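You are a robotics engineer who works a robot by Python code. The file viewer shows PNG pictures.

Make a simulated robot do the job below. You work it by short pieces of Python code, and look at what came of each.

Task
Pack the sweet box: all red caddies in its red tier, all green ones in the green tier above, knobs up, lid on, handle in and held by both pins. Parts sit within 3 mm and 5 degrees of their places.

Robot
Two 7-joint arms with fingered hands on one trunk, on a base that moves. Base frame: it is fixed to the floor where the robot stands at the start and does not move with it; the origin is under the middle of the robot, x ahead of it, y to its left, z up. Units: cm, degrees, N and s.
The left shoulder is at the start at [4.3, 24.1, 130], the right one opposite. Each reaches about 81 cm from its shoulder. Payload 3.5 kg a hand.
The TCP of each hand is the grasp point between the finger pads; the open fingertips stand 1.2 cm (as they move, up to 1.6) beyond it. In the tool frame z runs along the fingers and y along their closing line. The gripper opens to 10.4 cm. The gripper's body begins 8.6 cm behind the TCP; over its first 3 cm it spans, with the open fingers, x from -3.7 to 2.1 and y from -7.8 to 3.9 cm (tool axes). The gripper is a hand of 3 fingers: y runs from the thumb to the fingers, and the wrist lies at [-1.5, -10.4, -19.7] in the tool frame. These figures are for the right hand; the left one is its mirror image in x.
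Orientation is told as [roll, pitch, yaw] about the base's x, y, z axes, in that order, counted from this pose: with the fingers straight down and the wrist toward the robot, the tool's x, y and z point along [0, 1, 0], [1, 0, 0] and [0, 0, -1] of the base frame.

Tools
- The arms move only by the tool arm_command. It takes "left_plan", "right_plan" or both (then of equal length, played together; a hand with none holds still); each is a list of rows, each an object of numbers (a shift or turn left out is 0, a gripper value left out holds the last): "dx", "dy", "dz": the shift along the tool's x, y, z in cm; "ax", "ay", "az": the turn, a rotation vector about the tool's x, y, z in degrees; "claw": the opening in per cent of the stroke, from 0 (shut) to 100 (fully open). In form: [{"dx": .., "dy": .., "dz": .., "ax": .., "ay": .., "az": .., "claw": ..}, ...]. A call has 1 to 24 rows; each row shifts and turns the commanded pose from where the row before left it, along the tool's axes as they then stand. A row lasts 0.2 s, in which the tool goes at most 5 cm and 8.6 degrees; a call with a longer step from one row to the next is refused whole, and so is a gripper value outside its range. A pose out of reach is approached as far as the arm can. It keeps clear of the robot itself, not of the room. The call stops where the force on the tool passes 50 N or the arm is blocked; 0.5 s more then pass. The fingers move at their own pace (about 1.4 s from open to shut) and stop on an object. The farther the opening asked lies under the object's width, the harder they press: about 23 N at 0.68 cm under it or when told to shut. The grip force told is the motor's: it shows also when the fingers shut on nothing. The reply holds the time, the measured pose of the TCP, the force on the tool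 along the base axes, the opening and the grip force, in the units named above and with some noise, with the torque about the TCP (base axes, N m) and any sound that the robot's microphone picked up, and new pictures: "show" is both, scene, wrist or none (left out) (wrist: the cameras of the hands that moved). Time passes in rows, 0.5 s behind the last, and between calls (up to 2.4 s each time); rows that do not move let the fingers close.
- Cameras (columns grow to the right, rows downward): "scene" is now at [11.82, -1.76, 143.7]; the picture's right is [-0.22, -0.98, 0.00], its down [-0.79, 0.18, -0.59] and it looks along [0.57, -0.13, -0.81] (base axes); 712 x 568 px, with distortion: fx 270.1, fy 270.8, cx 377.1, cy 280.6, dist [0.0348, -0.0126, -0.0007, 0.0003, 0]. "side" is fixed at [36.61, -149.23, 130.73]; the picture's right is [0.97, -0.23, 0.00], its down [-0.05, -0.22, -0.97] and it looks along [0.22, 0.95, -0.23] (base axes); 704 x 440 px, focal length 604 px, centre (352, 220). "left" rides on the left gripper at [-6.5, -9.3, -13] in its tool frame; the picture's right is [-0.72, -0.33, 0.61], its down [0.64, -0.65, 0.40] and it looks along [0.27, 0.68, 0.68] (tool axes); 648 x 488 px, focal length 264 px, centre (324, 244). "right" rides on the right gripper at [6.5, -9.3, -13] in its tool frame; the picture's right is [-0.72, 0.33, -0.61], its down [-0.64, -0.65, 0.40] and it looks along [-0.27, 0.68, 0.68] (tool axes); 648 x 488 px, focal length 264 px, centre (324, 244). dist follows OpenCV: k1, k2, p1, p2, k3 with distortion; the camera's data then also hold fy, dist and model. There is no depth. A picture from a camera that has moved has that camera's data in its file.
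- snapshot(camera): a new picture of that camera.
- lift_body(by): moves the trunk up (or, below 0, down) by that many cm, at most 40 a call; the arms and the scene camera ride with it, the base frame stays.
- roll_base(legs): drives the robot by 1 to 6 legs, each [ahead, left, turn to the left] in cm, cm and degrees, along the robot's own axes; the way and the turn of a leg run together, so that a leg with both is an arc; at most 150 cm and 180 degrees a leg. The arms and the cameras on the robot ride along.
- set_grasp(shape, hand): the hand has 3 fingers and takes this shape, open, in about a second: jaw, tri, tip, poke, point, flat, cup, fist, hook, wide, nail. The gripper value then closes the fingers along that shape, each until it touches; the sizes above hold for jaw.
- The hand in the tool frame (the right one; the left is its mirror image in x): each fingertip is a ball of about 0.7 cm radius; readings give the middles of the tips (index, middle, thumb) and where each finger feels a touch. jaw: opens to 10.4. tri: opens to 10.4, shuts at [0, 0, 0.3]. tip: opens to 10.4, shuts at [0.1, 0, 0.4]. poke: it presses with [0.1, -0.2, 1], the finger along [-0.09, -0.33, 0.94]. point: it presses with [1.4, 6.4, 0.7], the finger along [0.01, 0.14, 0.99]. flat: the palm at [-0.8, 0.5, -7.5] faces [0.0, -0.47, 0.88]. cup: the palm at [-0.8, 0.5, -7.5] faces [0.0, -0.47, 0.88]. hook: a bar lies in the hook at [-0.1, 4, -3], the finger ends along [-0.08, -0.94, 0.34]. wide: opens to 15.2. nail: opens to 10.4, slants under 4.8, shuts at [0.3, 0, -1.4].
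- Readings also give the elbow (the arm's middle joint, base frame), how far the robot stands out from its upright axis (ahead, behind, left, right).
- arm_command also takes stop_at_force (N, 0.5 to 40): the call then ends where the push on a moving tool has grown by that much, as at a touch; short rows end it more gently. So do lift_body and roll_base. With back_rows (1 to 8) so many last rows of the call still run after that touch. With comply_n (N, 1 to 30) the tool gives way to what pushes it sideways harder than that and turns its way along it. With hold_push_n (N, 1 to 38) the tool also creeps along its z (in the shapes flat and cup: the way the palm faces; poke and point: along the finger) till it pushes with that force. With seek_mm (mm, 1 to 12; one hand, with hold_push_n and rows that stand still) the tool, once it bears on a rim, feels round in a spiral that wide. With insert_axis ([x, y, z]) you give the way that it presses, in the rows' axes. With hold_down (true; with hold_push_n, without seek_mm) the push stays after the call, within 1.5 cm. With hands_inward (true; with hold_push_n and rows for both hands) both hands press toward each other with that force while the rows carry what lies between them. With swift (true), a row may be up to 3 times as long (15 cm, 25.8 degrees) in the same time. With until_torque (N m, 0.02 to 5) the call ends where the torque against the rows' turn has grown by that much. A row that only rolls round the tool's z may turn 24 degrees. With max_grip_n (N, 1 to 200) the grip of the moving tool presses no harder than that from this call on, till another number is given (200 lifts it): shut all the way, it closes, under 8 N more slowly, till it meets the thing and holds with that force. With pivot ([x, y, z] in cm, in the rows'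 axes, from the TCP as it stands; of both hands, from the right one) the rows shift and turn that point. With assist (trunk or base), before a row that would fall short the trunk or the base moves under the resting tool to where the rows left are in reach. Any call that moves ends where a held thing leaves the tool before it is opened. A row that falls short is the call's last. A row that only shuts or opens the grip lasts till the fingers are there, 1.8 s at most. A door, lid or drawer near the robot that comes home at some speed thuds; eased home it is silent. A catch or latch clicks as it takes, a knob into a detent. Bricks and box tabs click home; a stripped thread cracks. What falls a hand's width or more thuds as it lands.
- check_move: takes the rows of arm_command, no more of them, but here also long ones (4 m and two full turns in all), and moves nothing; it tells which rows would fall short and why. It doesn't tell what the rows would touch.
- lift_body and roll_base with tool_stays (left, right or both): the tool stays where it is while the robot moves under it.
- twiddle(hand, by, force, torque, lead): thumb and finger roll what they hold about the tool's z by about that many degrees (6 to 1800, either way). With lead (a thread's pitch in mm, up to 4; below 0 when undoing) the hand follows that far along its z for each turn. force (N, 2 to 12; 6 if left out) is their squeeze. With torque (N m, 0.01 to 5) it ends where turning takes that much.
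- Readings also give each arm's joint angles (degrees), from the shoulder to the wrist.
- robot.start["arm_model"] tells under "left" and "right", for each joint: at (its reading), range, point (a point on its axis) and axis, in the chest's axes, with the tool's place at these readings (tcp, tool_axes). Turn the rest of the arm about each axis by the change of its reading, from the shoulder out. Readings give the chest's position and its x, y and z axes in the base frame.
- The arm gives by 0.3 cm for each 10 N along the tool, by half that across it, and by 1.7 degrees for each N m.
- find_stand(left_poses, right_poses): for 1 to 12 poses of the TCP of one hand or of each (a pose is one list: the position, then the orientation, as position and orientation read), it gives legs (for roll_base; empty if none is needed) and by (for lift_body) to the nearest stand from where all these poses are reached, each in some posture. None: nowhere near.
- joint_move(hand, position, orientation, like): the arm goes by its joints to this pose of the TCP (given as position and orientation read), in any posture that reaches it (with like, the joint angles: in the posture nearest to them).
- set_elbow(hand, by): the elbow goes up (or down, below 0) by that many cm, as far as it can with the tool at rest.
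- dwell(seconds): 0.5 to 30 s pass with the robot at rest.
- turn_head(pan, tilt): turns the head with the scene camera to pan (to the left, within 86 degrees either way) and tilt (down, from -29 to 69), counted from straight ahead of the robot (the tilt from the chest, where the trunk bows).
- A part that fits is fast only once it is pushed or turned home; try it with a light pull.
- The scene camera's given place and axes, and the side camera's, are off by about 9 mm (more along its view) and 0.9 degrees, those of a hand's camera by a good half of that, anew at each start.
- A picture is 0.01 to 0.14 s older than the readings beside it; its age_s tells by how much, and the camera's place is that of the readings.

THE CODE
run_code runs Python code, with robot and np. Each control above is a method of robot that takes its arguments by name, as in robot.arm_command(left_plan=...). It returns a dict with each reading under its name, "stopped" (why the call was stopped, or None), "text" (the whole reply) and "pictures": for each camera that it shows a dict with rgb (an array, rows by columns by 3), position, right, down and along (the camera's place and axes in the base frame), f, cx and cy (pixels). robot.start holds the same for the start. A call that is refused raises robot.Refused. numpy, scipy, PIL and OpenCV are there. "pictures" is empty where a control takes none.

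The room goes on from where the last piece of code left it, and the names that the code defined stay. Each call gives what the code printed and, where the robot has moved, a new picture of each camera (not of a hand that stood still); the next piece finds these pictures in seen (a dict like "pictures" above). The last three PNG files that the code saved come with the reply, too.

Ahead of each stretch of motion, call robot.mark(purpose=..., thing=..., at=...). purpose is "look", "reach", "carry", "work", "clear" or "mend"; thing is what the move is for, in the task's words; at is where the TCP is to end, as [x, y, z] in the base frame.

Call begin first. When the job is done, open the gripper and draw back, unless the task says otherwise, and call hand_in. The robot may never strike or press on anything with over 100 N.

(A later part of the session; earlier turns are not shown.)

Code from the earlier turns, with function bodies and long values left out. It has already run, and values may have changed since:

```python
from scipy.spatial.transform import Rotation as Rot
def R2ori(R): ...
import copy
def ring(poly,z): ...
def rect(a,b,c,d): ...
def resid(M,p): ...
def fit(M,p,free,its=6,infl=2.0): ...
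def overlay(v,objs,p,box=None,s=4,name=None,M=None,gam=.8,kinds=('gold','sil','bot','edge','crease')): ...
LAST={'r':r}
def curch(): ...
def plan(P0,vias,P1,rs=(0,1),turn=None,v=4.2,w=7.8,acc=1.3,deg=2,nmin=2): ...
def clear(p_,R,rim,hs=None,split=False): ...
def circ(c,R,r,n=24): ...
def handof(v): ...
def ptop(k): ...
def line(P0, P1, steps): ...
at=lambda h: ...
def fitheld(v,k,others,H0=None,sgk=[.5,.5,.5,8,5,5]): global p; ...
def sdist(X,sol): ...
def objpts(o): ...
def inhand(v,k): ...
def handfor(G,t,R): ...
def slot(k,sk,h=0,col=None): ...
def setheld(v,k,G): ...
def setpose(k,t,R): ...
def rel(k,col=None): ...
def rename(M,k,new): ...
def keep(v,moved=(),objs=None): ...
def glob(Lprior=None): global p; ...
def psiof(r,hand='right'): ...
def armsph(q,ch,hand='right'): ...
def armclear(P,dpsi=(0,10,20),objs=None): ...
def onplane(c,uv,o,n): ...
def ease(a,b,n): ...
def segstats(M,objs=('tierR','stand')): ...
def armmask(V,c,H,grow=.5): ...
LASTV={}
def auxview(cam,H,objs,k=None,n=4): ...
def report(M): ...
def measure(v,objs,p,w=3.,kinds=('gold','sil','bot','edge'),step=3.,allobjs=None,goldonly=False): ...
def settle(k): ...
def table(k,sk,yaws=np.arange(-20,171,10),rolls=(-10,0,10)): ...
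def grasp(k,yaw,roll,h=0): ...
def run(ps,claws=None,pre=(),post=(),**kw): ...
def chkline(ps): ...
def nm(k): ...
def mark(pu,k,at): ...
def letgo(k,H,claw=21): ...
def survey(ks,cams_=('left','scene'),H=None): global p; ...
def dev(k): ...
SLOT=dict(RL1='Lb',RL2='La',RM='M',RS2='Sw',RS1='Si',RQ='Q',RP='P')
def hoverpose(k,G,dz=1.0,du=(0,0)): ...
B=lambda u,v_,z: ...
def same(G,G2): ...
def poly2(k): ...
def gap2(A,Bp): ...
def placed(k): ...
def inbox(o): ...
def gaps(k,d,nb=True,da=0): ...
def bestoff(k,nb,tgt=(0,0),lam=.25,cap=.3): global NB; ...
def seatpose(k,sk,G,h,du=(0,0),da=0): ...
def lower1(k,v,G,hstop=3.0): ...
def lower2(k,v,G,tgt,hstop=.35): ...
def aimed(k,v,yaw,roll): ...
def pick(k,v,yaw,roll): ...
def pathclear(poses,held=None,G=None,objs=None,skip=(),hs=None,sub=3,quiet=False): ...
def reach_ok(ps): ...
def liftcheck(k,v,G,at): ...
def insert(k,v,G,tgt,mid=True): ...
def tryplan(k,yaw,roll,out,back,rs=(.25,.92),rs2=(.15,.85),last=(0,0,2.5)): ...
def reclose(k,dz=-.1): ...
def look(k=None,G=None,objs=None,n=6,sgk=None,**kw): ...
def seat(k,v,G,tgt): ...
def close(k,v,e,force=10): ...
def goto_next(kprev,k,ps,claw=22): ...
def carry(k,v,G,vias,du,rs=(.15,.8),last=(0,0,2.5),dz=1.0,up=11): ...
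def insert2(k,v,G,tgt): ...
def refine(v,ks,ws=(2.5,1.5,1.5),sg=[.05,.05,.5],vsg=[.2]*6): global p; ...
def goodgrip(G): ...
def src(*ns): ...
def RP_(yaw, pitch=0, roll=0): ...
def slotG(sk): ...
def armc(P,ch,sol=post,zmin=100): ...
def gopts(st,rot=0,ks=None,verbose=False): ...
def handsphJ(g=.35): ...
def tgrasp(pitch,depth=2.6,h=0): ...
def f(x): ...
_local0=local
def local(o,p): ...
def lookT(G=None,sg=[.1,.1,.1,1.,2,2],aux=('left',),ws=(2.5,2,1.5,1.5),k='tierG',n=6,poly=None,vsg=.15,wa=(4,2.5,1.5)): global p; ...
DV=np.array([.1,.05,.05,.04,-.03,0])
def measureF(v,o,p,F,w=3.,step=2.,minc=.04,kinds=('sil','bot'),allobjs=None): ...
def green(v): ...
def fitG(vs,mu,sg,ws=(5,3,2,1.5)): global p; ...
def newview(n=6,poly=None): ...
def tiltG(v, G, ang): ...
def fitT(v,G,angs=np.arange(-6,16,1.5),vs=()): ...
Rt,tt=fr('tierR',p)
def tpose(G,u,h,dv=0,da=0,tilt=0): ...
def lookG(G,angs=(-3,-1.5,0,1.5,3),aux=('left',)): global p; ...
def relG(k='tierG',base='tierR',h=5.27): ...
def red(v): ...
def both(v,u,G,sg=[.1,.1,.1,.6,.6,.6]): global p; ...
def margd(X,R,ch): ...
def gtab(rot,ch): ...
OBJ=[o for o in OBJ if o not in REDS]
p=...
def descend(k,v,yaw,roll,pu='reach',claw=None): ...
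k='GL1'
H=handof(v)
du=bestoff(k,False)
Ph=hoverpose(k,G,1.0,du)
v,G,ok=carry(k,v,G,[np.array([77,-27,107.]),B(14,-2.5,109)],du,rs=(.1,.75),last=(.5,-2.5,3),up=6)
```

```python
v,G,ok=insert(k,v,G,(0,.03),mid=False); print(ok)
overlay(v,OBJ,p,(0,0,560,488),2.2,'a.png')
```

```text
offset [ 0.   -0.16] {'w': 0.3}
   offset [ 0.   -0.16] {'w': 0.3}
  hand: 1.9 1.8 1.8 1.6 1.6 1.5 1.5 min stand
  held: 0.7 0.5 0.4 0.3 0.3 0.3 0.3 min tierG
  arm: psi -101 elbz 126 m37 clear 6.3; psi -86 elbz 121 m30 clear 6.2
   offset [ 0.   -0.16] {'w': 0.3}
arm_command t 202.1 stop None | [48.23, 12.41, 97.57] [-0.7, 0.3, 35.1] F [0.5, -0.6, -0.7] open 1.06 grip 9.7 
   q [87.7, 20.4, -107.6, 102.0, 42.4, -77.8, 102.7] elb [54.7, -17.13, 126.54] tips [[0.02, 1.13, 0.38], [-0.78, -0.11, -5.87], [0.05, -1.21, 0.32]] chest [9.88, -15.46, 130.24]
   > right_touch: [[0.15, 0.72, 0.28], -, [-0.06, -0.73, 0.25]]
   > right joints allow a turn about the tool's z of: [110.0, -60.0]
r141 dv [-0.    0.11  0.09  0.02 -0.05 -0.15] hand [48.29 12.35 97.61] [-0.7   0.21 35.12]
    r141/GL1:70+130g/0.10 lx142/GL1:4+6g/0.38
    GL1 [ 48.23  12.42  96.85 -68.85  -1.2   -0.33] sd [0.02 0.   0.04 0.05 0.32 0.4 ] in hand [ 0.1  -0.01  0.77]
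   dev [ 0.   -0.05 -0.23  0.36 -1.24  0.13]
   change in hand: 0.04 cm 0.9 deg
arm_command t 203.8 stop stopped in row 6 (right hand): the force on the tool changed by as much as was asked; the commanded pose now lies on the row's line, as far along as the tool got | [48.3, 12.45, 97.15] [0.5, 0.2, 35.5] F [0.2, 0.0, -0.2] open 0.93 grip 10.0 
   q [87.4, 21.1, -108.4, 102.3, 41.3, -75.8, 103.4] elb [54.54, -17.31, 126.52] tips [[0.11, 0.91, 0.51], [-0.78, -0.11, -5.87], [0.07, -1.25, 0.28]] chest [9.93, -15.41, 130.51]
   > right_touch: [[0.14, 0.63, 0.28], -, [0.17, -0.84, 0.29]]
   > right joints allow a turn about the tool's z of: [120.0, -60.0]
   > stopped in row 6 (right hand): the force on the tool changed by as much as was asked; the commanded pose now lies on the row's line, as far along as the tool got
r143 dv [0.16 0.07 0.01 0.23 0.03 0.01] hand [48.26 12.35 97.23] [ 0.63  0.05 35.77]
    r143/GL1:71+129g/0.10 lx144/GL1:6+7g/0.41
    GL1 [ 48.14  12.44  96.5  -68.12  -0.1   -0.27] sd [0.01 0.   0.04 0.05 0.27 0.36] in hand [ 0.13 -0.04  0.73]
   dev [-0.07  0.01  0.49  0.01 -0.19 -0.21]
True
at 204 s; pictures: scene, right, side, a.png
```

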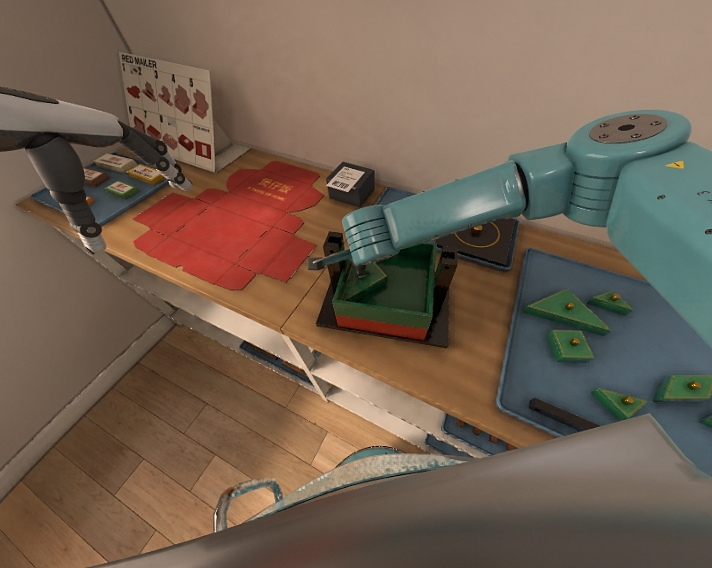

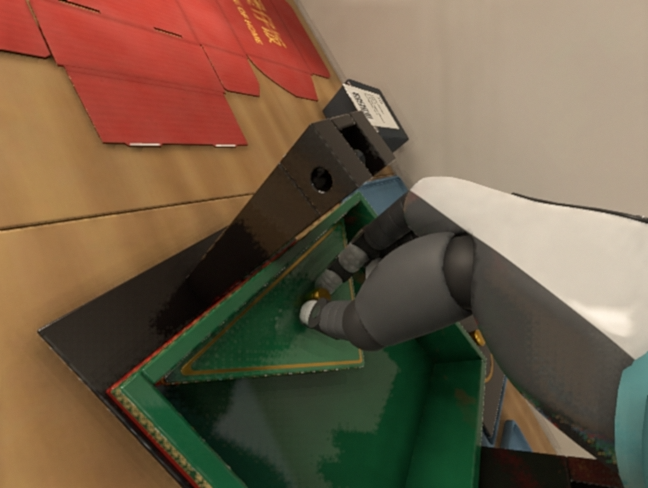

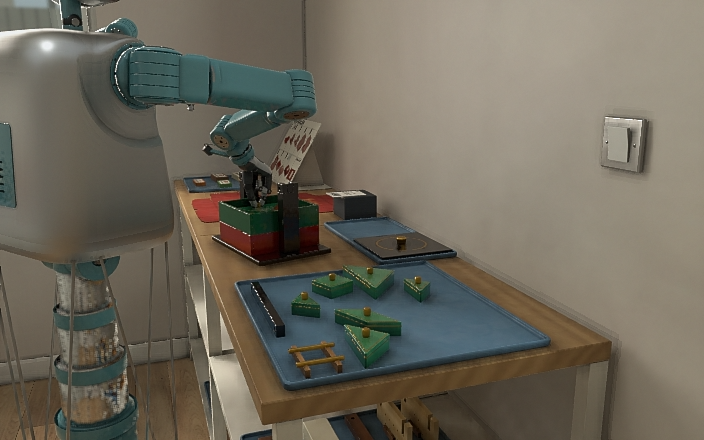

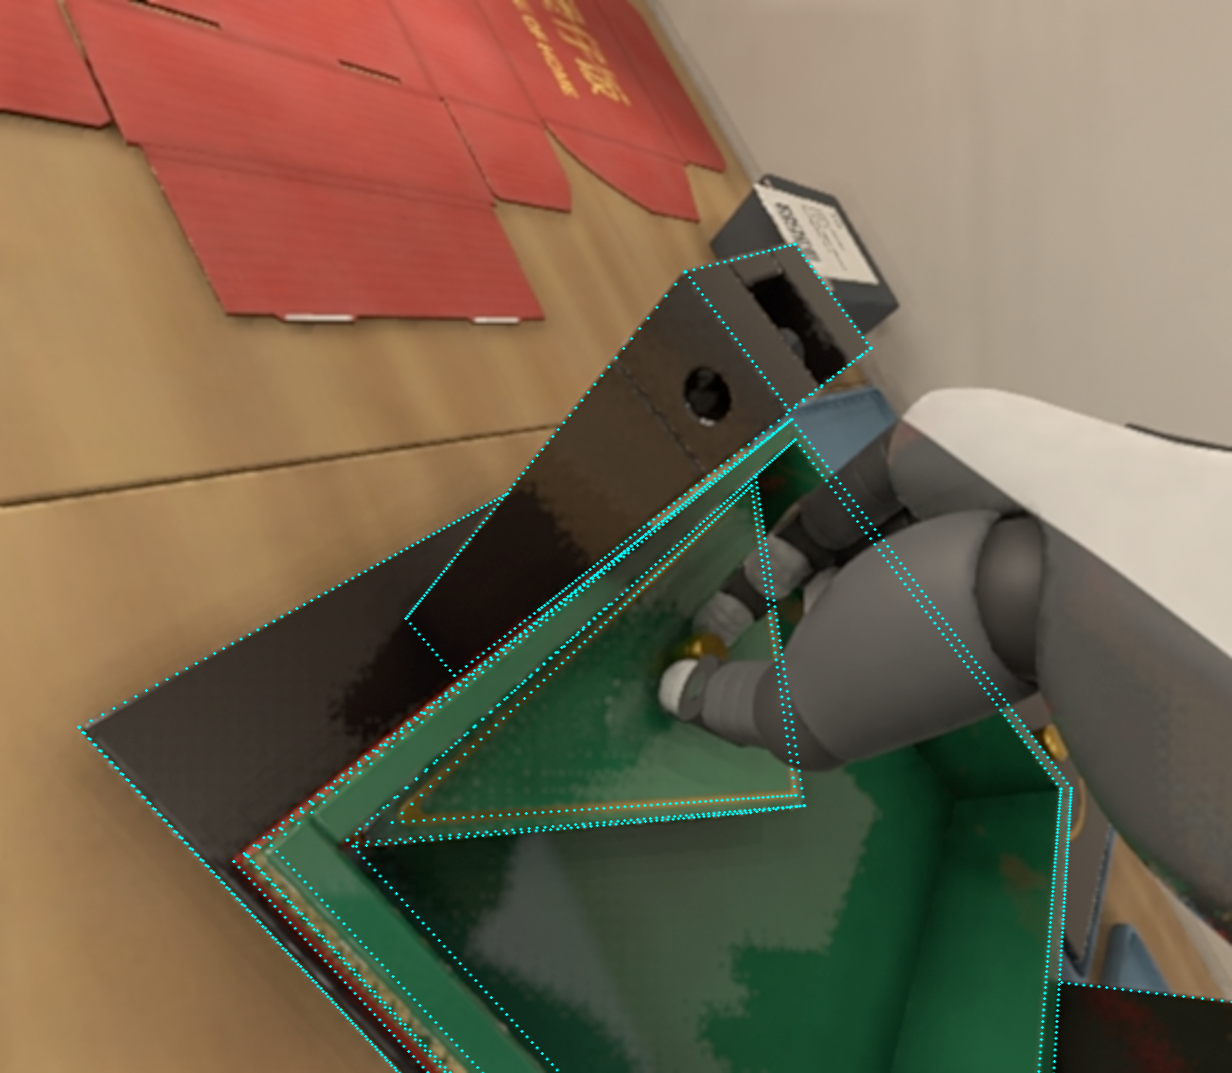

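```python
def local(o,p):
    if o.startswith('tierG'):
        a,b,H,_=p['xdim']; return [(rect(-a,a,-a,a),-H,0)],ring(rect(-b,b,-b,b),0),'edge'
    if o=='tierR':
        a,b,H,_=p['tdim']; return [(rect(-a,a,-a,a),-H,0)],np.zeros((0,2,3)),'edge'
    return _local0(o,p)
settle(k); PREV=k; H=handof(v); k='GL2'
ps=tryplan(k,82,0,[H[0]+[0,0,8],B(7,1,106),B(12,-12,104)],[B(11,-16,109),B(4,-4,111)],last=(1,0,4))
print([int(margd(*P_,curch())) for P_ in ps])
```

```text
18
  hand: 1.1 1.3 1.6 2.3 4.3 4.6 3.4 3.9 3.8 4.0 5.9 8.3 8.7 6.8 4.6 3.9 3.6 min tierG
  place [44.88  4.78 97.22] [ 0.    0.   93.16] [4.45 1.47]
19
  hand: 2.9 3.1 3.5 4.5 7.0 9.5 11.3 7.3 6.0 5.0 4.4 3.4 3.5 3.5 5.1 5.2 3.7 3.2 min GS1
  held: 1.5 1.5 1.5 2.3 5.5 7.3 6.3 4.0 4.1 3.9 2.8 1.4 1.2 0.4 0.4 2.4 1.5 1.0 min stand
  all: every row is in reach
[35, 35, 33, 32, 34, 38, 37, 36, 34, 33, 33, 34, 36, 40, 45, 43, 42, 42]
at 204 s; pictures: scene, side
```

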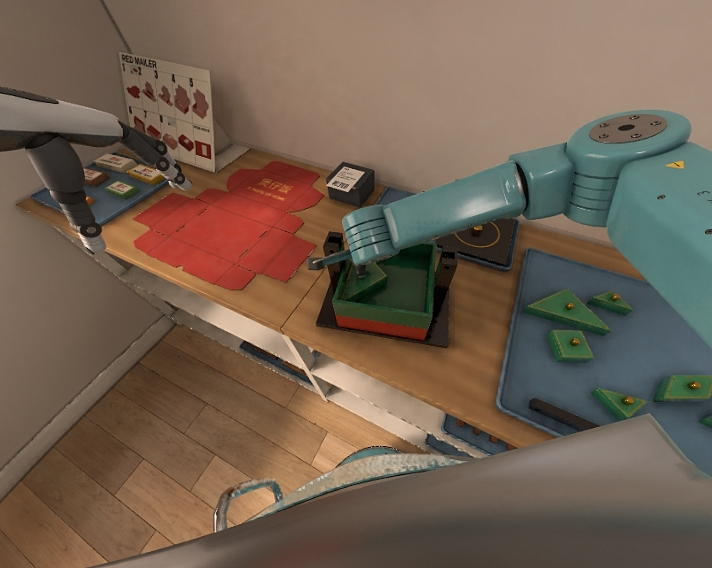

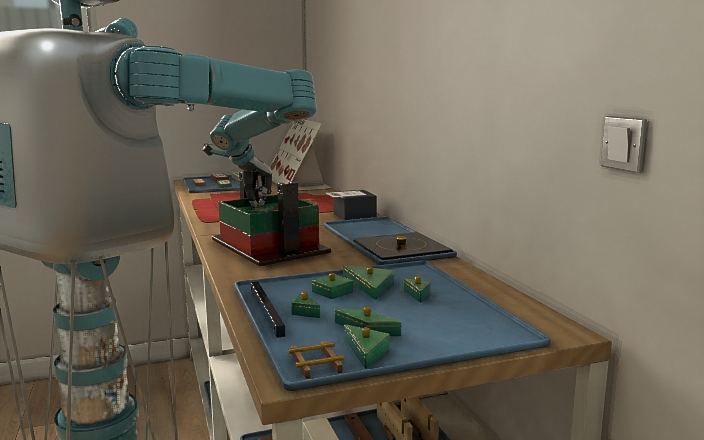

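```python
v=goto_next(PREV,k,ps); v,G=pick(k,v,82,0)
if G is not None: goodgrip(G); overlay(v,OBJ,p,(60,100,520,488),2,'a.png')
```

```text
opened 2.55 [[0.38, 2.02, 1.2], None, None]
arm_command t 209.2 stop None | [67.96, -30.29, 93.16] [-0.1, -0.3, 81.4] F [-0.3, 0.2, -0.5] open 2.88 grip 0.0 
   q [88.0, 95.5, -118.6, 92.1, 134.1, -34.3, -74.1] elb [48.78, -53.44, 128.57] tips [[0.03, 2.08, 0.36], [-0.89, -0.33, -4.67], [-0.05, -2.15, 0.24]] chest [9.89, -15.37, 130.11]
   > right joints allow a turn about the tool's z of: [10.0, -130.0]
r145 dv [ 0.03 -0.04  0.06 -0.25  0.04 -0.24] hand [ 68.1  -30.16  93.33] [-0.2  -0.23 81.36]
    r145/GL2:146+124g/0.06
    GL2 [ 68.25 -30.29  10.24] sd [0.   0.01 0.06] in hand [-0.15 -0.12  3.49]
    lx146/GL1:38+34g/0.12 sx147/GL1:38+10g/0.18
    GL1 [-0.   -0.03  0.37 -0.   -0.    0.  ] sd [0.02 0.02 0.23]
   hover error [-0.24  0.04 -0.04] samples 270
arm_command t 211.4 stop None | [68.33, -30.28, 90.45] [-0.2, 0.4, 82.3] F [0.3, 0.4, 0.8] open 2.89 grip 0.1 
   q [85.8, 91.0, -122.3, 87.5, 143.0, -31.7, -82.9] elb [50.12, -52.23, 128.15] tips [[0.03, 2.08, 0.36], [-0.89, -0.33, -4.67], [-0.05, -2.15, 0.24]] chest [9.88, -15.37, 130.11]
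   > right joints allow a turn about the tool's z of: [10.0, -130.0]
r148 dv [ 0.09 -0.1   0.02 -0.23  0.01 -0.14] hand [ 68.34 -30.27  90.61] [-0.08  0.54 82.29]
    r148/GL2:149+131g/0.09
    GL2 [ 68.25 -30.29  10.24] sd [0.   0.01 0.05] in hand [ 0.09 -0.02  0.76]
   pinch error (tool axes) [0.01 0.08 0.03]
arm_command t 213.2 stop None | [68.35, -30.29, 90.45] [-0.2, 0.4, 82.3] F [0.08, 0.22, -0.06] open 0.94 grip 9.7 
   q [85.8, 91.0, -122.3, 87.5, 143.1, -31.7, -83.0] elb [50.12, -52.23, 128.15] tips [[0.05, 0.92, 0.42], [-0.9, -0.26, -5.14], [-0.01, -1.47, 0.3]] chest [9.88, -15.38, 130.11]
   > right_touch: [[0.1, 0.55, 0.37], -, [0.08, -0.83, 0.18]]
   > right joints allow a turn about the tool's z of: [10.0, -130.0]
    [ 68.17 -30.53  89.86   9.73   0.27   0.13] in hand [ 0.15 -0.26  0.75]
   grip ok True [ 0.15 -0.26  0.4 ]
at 213 s; pictures: scene, right, side, a.png
```

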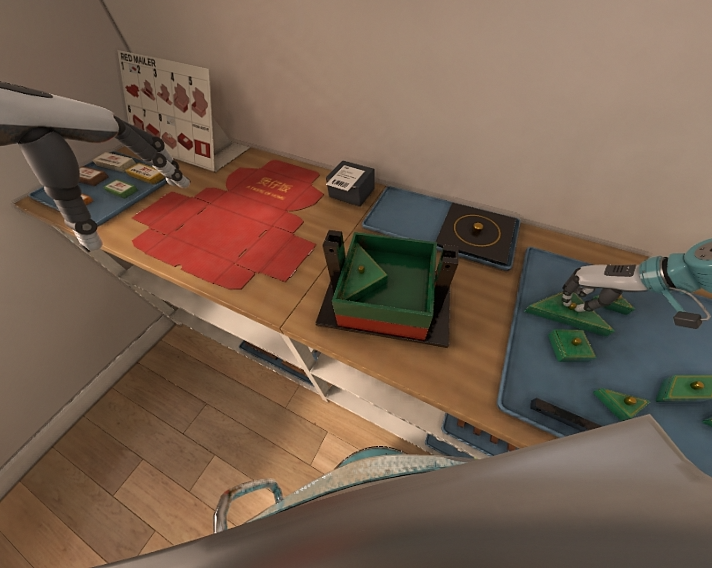

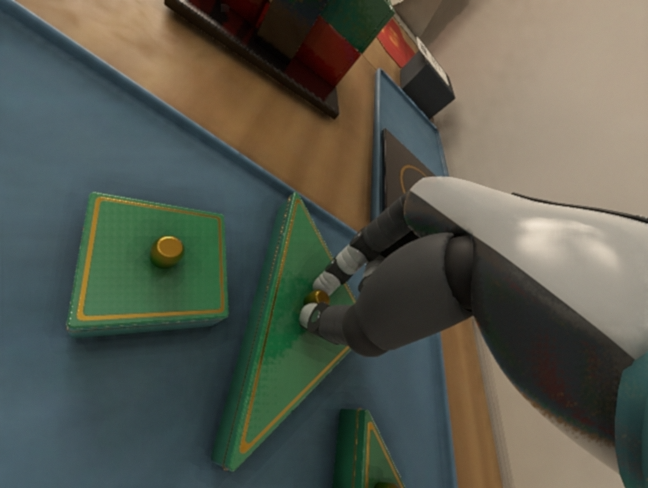

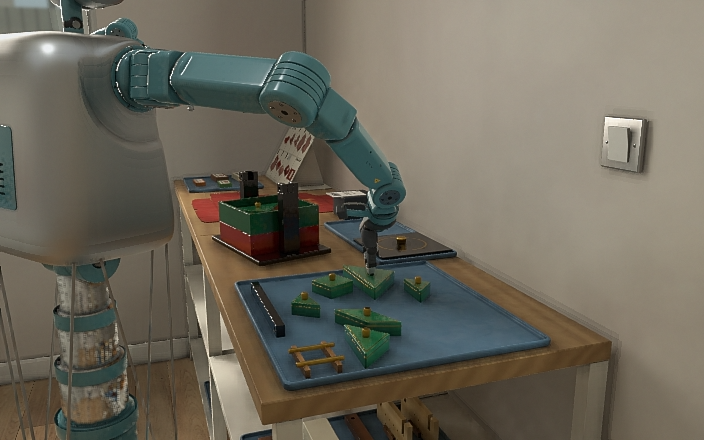

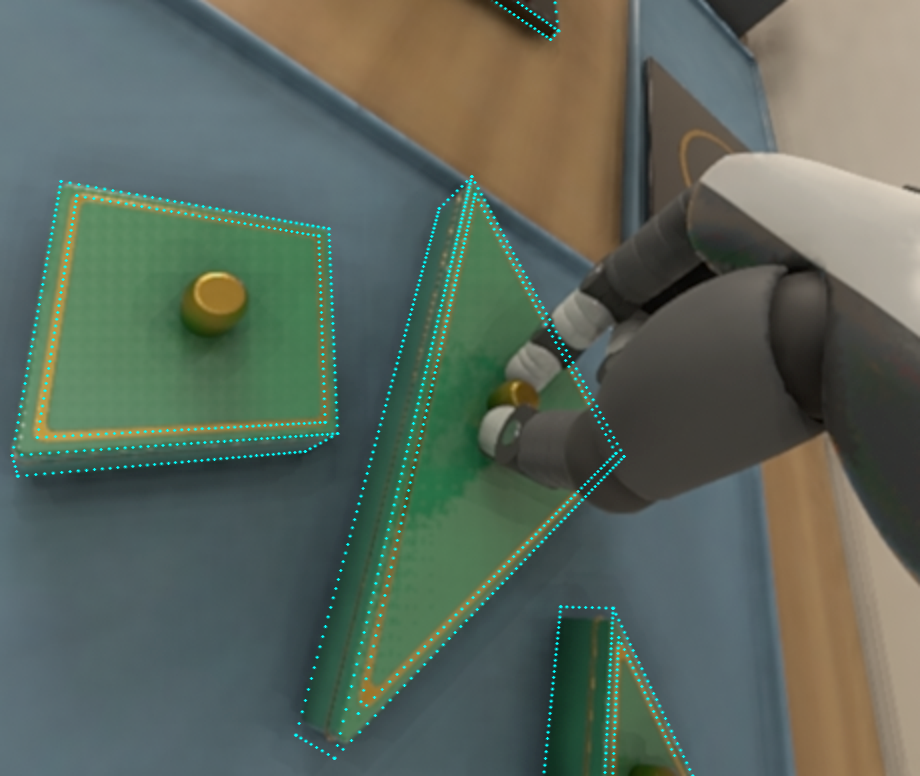

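```python
v,G,ok=liftcheck(k,v,G,seatpose(k,SLOT[k],G,0)[0])
if ok:
    du=bestoff(k,False)
    v,G,ok=carry(k,v,G,[B(2,-22,112.5),B(-4,-5,112.8)],du,rs=(.1,.75),last=(0.3,0,5.5),up=8); print(ok)
    overlay(v,OBJ,p,(0,0,560,488),2.2,'a.png')
```

```text
arm_command t 214.7 stop None | [68.32, -30.3, 95.26] [0.3, 0.1, 82.3] F [-1.0, -0.7, -1.7] open 0.92 grip 10.2 
   q [87.9, 96.9, -114.1, 92.9, 129.9, -38.8, -70.0] elb [48.13, -54.51, 128.91] tips [[0.28, 0.99, 0.35], [-0.86, -0.18, -5.92], [0.04, -1.4, 0.31]] chest [9.89, -15.38, 130.11]
   > right_touch: [[0.13, 0.41, 0.31], -, [0.08, -0.9, 0.27]]
   > right joints allow a turn about the tool's z of: [20.0, -140.0]
r150 dv [-0.08 -0.06  0.01 -0.27  0.08 -0.14] hand [ 68.35 -30.23  95.4 ] [ 0.12  0.15 82.27]
    r150/GL2:151+124g/0.08
    GL2 [ 68.15 -30.47  94.65  10.52  -1.1    0.35] sd [0.02 0.01 0.04 0.24 0.5  0.26] in hand [ 0.16 -0.26  0.74]
   change in hand: 0.01 cm 1.9 deg
   offset [0.16 0.  ] {'w': 0.3}
18
  hand: 4.5 5.1 6.7 8.3 11.6 13.8 10.1 7.1 5.2 5.5 5.9 5.6 4.5 4.5 5.7 3.8 3.2 min tierG
  held: 2.2 2.8 4.6 6.1 9.3 9.0 5.2 2.2 2.2 3.1 3.6 3.4 2.3 2.1 3.3 1.6 1.0 min tierG
arm_command t 218.4 stop None | [44.87, 5.01, 102.82] [0.3, -1.0, 93.1] F [0.2, -0.8, -1.4] open 0.84 grip 10.1 
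   q [85.7, 48.2, -96.7, 122.5, 58.1, -49.0, 34.9] elb [58.13, -31.18, 126.84] tips [[0.11, 0.93, 0.42], [-0.86, -0.18, -5.92], [0.12, -1.4, 0.31]] chest [9.92, -15.35, 130.16]
   > right_touch: [[0.06, 0.47, 0.31], -, [0.09, -0.92, 0.35]]
   > right joints allow a turn about the tool's z of: [130.0, -200.0]
r151 dv [ 0.3  -0.08  0.01 -0.18 -0.55 -0.11] hand [ 45.16   5.12 103.09] [ 0.49 -0.62 93.23]
    r151/GL2:70+42g/0.58 lx152/GL2:59+43g/0.47
    GL2 [ 44.98   4.84 102.18  19.22   2.02  -1.33] sd [0.01 0.02 0.02 0.25 0.3  0.32] in hand [ 0.19 -0.28  0.9 ]
   dev [ 0.22  0.09 -2.19  5.69  1.4  -1.97]
   change in hand: 0.16 cm 3.8 deg
True
at 218 s; pictures: scene, right, side, a.png
```

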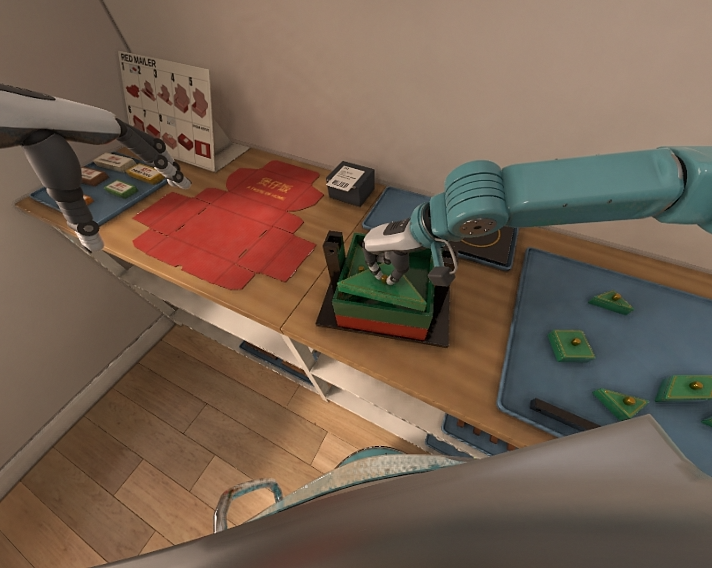

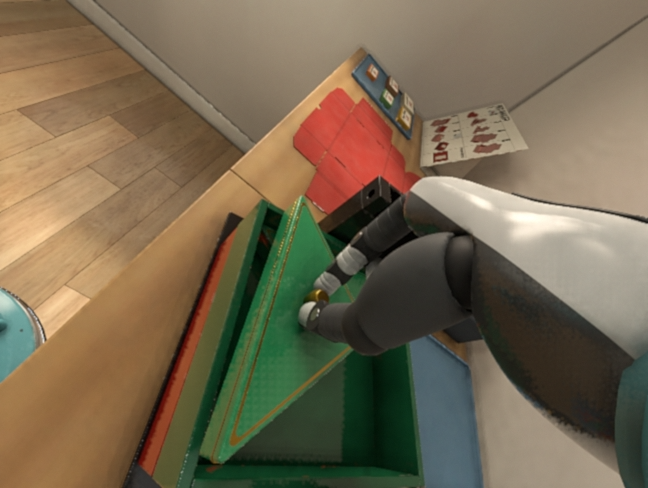

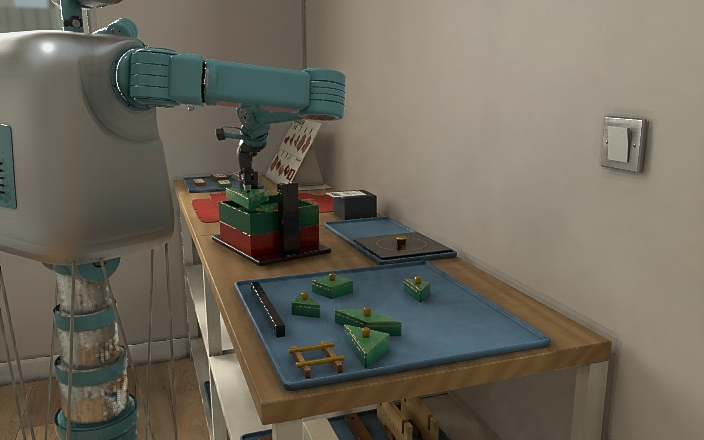

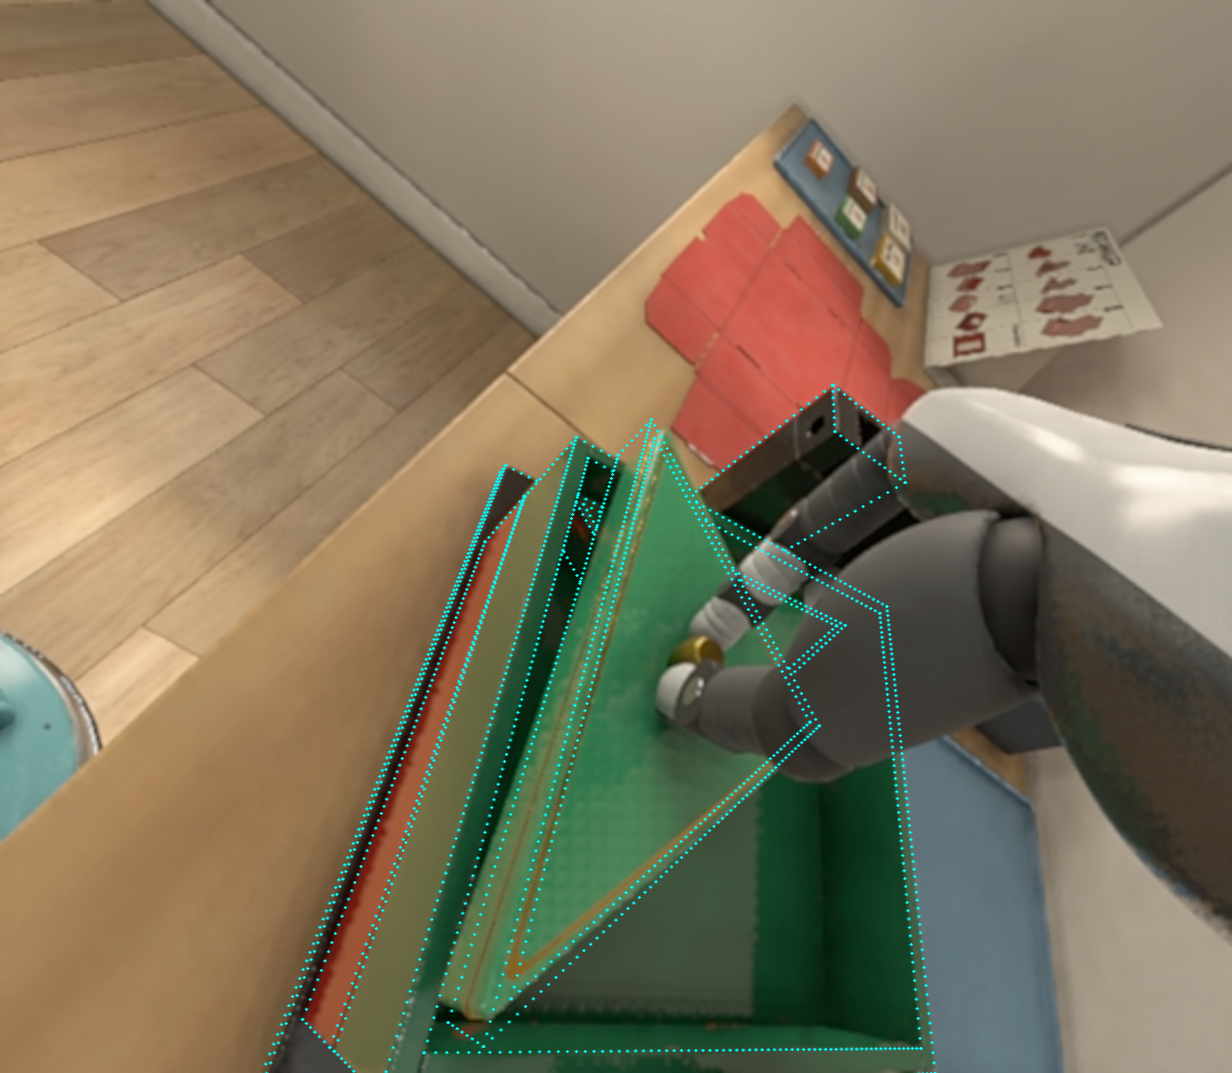

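```python
def multifit(v,k,G,us=(),span=(-12,-8,-4,0,4,8,12),zs=(-6,0,6)):
    global p
    best=[]
    for ay in span:
      for ax in (-4,0,4):
        for az in zs:
            Rr=Rot.from_rotvec([ax,ay,az],degrees=True).as_matrix(); c0=np.array([G[0][0],G[0][1],.3]); setheld(v,k,(c0+Rr@(G[0]-c0),Rr@G[1]))
            M=measure(v,[k],p,2.5,goldonly=True,allobjs=OBJ); best.append((sum(len(m['I']) for m in M),ax,ay,az,p[k].copy()))
    best.sort(key=lambda b:-b[0]); out=[]
    for b in best[:5]:
        q=copy.deepcopy(p); q[k]=b[4].copy(); mu=b[4].copy()
        for w in (4,2.5,1.5,1.5):
            M=[m for u in ([v]+list(us) if w<3 else [v]) for m in measure(u,[k],q,w,goldonly=w>2,allobjs=OBJ)]
            q,SD=fit(M,q,{k:(mu,[.08,.08,.1,5,5,5])})
        r=np.abs(np.concatenate(resid(M,q))); out.append(((r<.35).sum(),q[k].copy())); print(b[:4],(r<.35).sum(),len(r),q[k])
    p[k]=max(out,key=lambda o:o[0])[1]; G2=inhand(v,k); print('   dev',dev(k),'in hand',G2[0],'tilt',np.degrees(np.arccos(-G2[1][2,2])),G2[1][:,2]); return G2
G2=multifit(v,k,G,[LASTV['left']])
overlay(v,OBJ,p,(100,160,480,488),3.5,'a.png'); overlay(LASTV['left'],OBJ,p,(380,0,648,290),4,'b.png')
```

```text
(120, -4, 0, 0) 277 482 [ 45.     4.85 102.3   16.34   0.66   0.79]
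(119, -4, 4, 0) 280 482 [ 45.     4.85 102.3   16.34   0.66   0.79]
(110, 0, 12, 0) 281 481 [ 45.     4.85 102.3   16.34   0.66   0.82]
(105, -4, -4, 0) 281 482 [ 45.     4.85 102.3   16.34   0.67   0.78]
(98, 0, 8, 0) 280 481 [ 45.     4.85 102.3   16.34   0.66   0.81]
   dev [ 0.25  0.09 -5.05  5.81  0.91  0.52] in hand [ 0.17 -0.27  0.78] tilt 0.30532398943777234 [-0.01 -0.   -1.  ]
at 218 s; pictures: a.png, b.png
```

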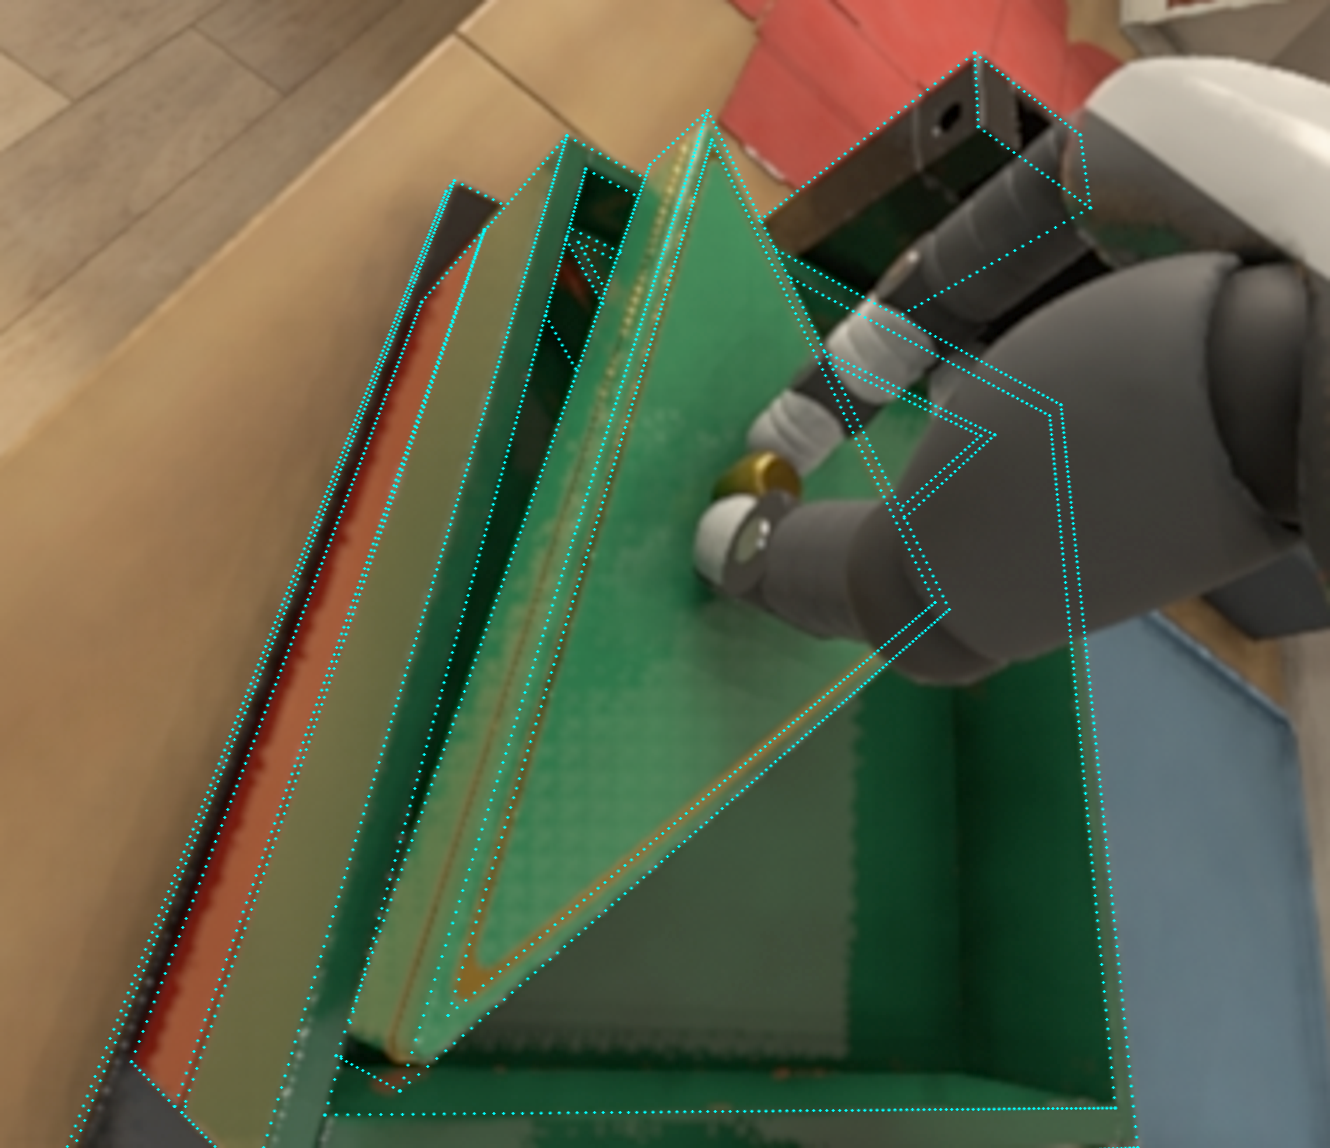

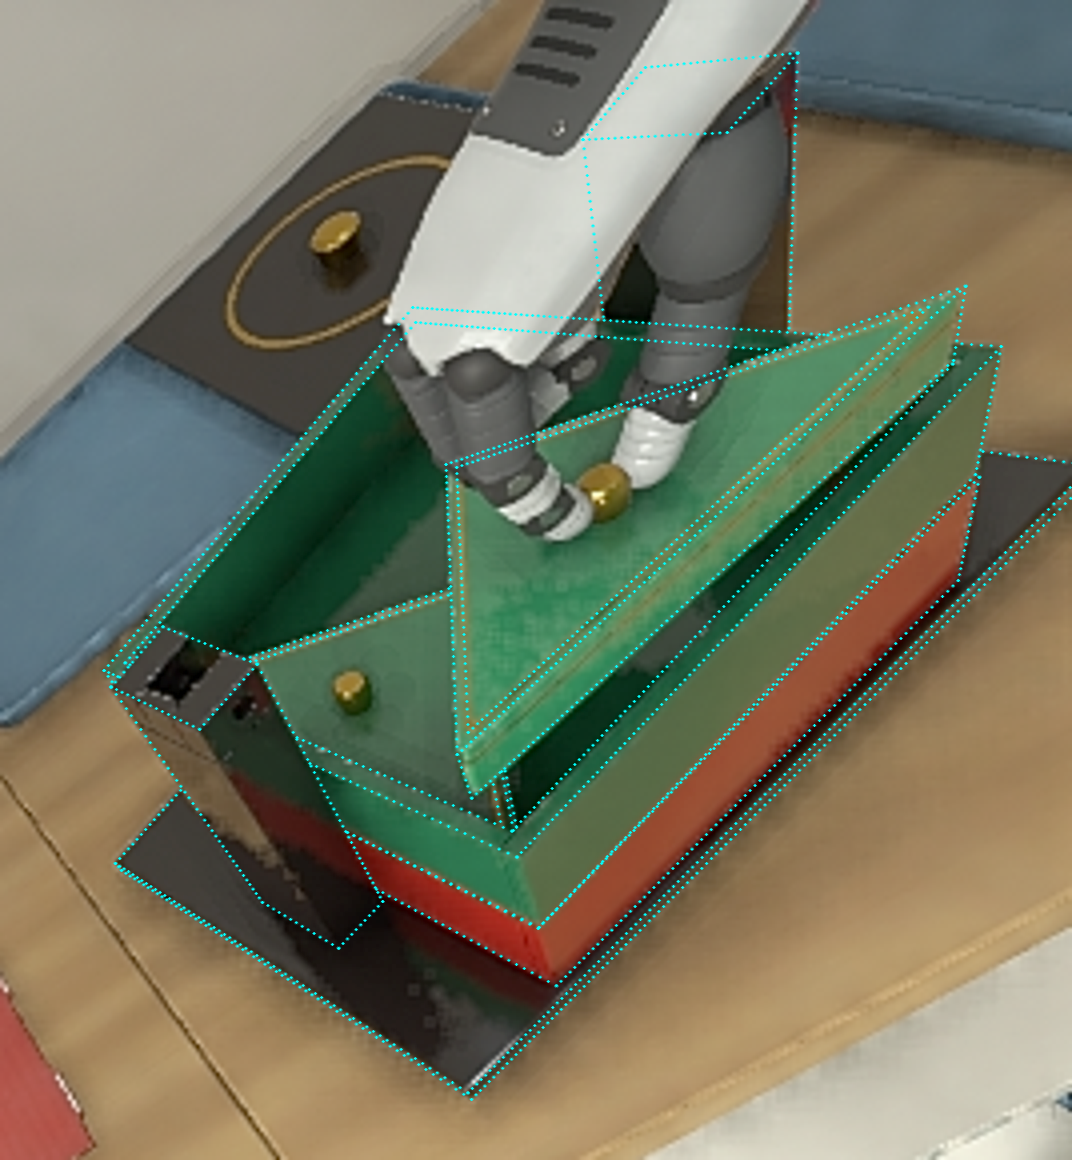

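```python
def realign(v,k,G,us=()):
    global p
    M=None
    for w in (2.5,1.5,1.5):
        M=measure(v,[o for o in OBJ if o not in (k,'tierR')],p,w,allobjs=OBJ)+measureF(v,'tierR',p,red(v),w,minc=.05)
        p,SD=fit(M,p,{'v_'+v:(DV,[.12]*6)}); setheld(v,k,G)
    report(M); mu=p[k].copy()
    for w in (2,1.5):
        M=[m for u in [v,*us] for m in measure(u,[k],p,w,allobjs=OBJ)]; p,SD=fit(M,p,{k:(mu,[.04,.04,.06,1.5,1.2,1.2])})
    report(M); print('   dv',p['v_'+v],'dev',dev(k)); return inhand(v,k)
G=realign(v,k,G2,[LASTV['left']]); overlay(v,OBJ,p,(100,160,480,488),3.5,'a.png')
H=handof(v); d1=bestoff(k,False); ps=[H]+line(H,seatpose(k,SLOT[k],G,5.2,d1),[.12,.4,.72,.93,1]); pathclear(ps,k,G)
r=run(ps,stop_at_force=3); v=look(k,G,aux=('left',),quiet=True); print('   dev',dev(k)); G2=inhand(v,k); same(G,G2); G=realign(v,k,G2,[LASTV['left']])
```

```text
r151/GL1:10+3g/0.72 r151/stand:38+0g/0.98 r151/tierG:334+0g/0.23 r151/tierR:130+0g/0.08
    r151/GL2:173+137g/0.19 lx152/GL2:96+78g/0.29
   dv [ 0.16 -0.03  0.02 -0.13 -0.21 -0.09] dev [ 0.23  0.08 -5.37  5.8   0.54  0.26]
   offset [0.16 0.  ] {'w': 0.3}
  hand: 3.2 3.1 2.9 2.8 2.7 min tierG
  held: 0.9 0.8 0.6 0.5 0.5 min tierG
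arm_command t 219.7 stop None | [45.01, 4.95, 102.26] [-0.3, -0.3, 98.6] F [-0.3, 0.3, -1.2] open 0.84 grip 10.3 
   q [86.1, 48.0, -97.9, 120.6, 62.5, -46.4, 26.4] elb [58.28, -30.83, 126.86] tips [[0.11, 0.93, 0.42], [-0.86, -0.18, -5.92], [0.12, -1.4, 0.31]] chest [9.91, -15.38, 130.16]
   > right_touch: [[0.09, 0.52, 0.31], -, [0.12, -0.89, 0.23]]
   > right joints allow a turn about the tool's z of: [140.0, -190.0]
r153 dv [ 0.4  -0.02  0.14 -0.19 -0.48 -0.06] hand [ 45.12   4.99 102.47] [-0.06 -0.03 98.71]
    r153/GL2:171+143g/0.16 lx154/GL2:94+74g/0.62
    GL2 [ 44.98   4.7  101.69  21.49   0.29   0.2 ] sd [0.01 0.01 0.02 0.09 0.18 0.18] in hand [ 0.17 -0.26  0.78]
   dev [ 0.18 -0.04  0.1   5.2   0.34  0.08]
   change in hand: 0.03 cm 0.7 deg
    r153/GL1:4+0g/0.58 r153/stand:34+0g/0.99 r153/tierG:331+0g/0.27 r153/tierR:131+0g/0.11
    r153/GL2:172+141g/0.14 lx154/GL2:93+75g/0.45
   dv [ 0.27  0.03  0.16 -0.14 -0.15 -0.04] dev [ 0.17 -0.05 -0.16  5.18  0.13 -0.18]
at 220 s; pictures: scene, right, side, a.png
```

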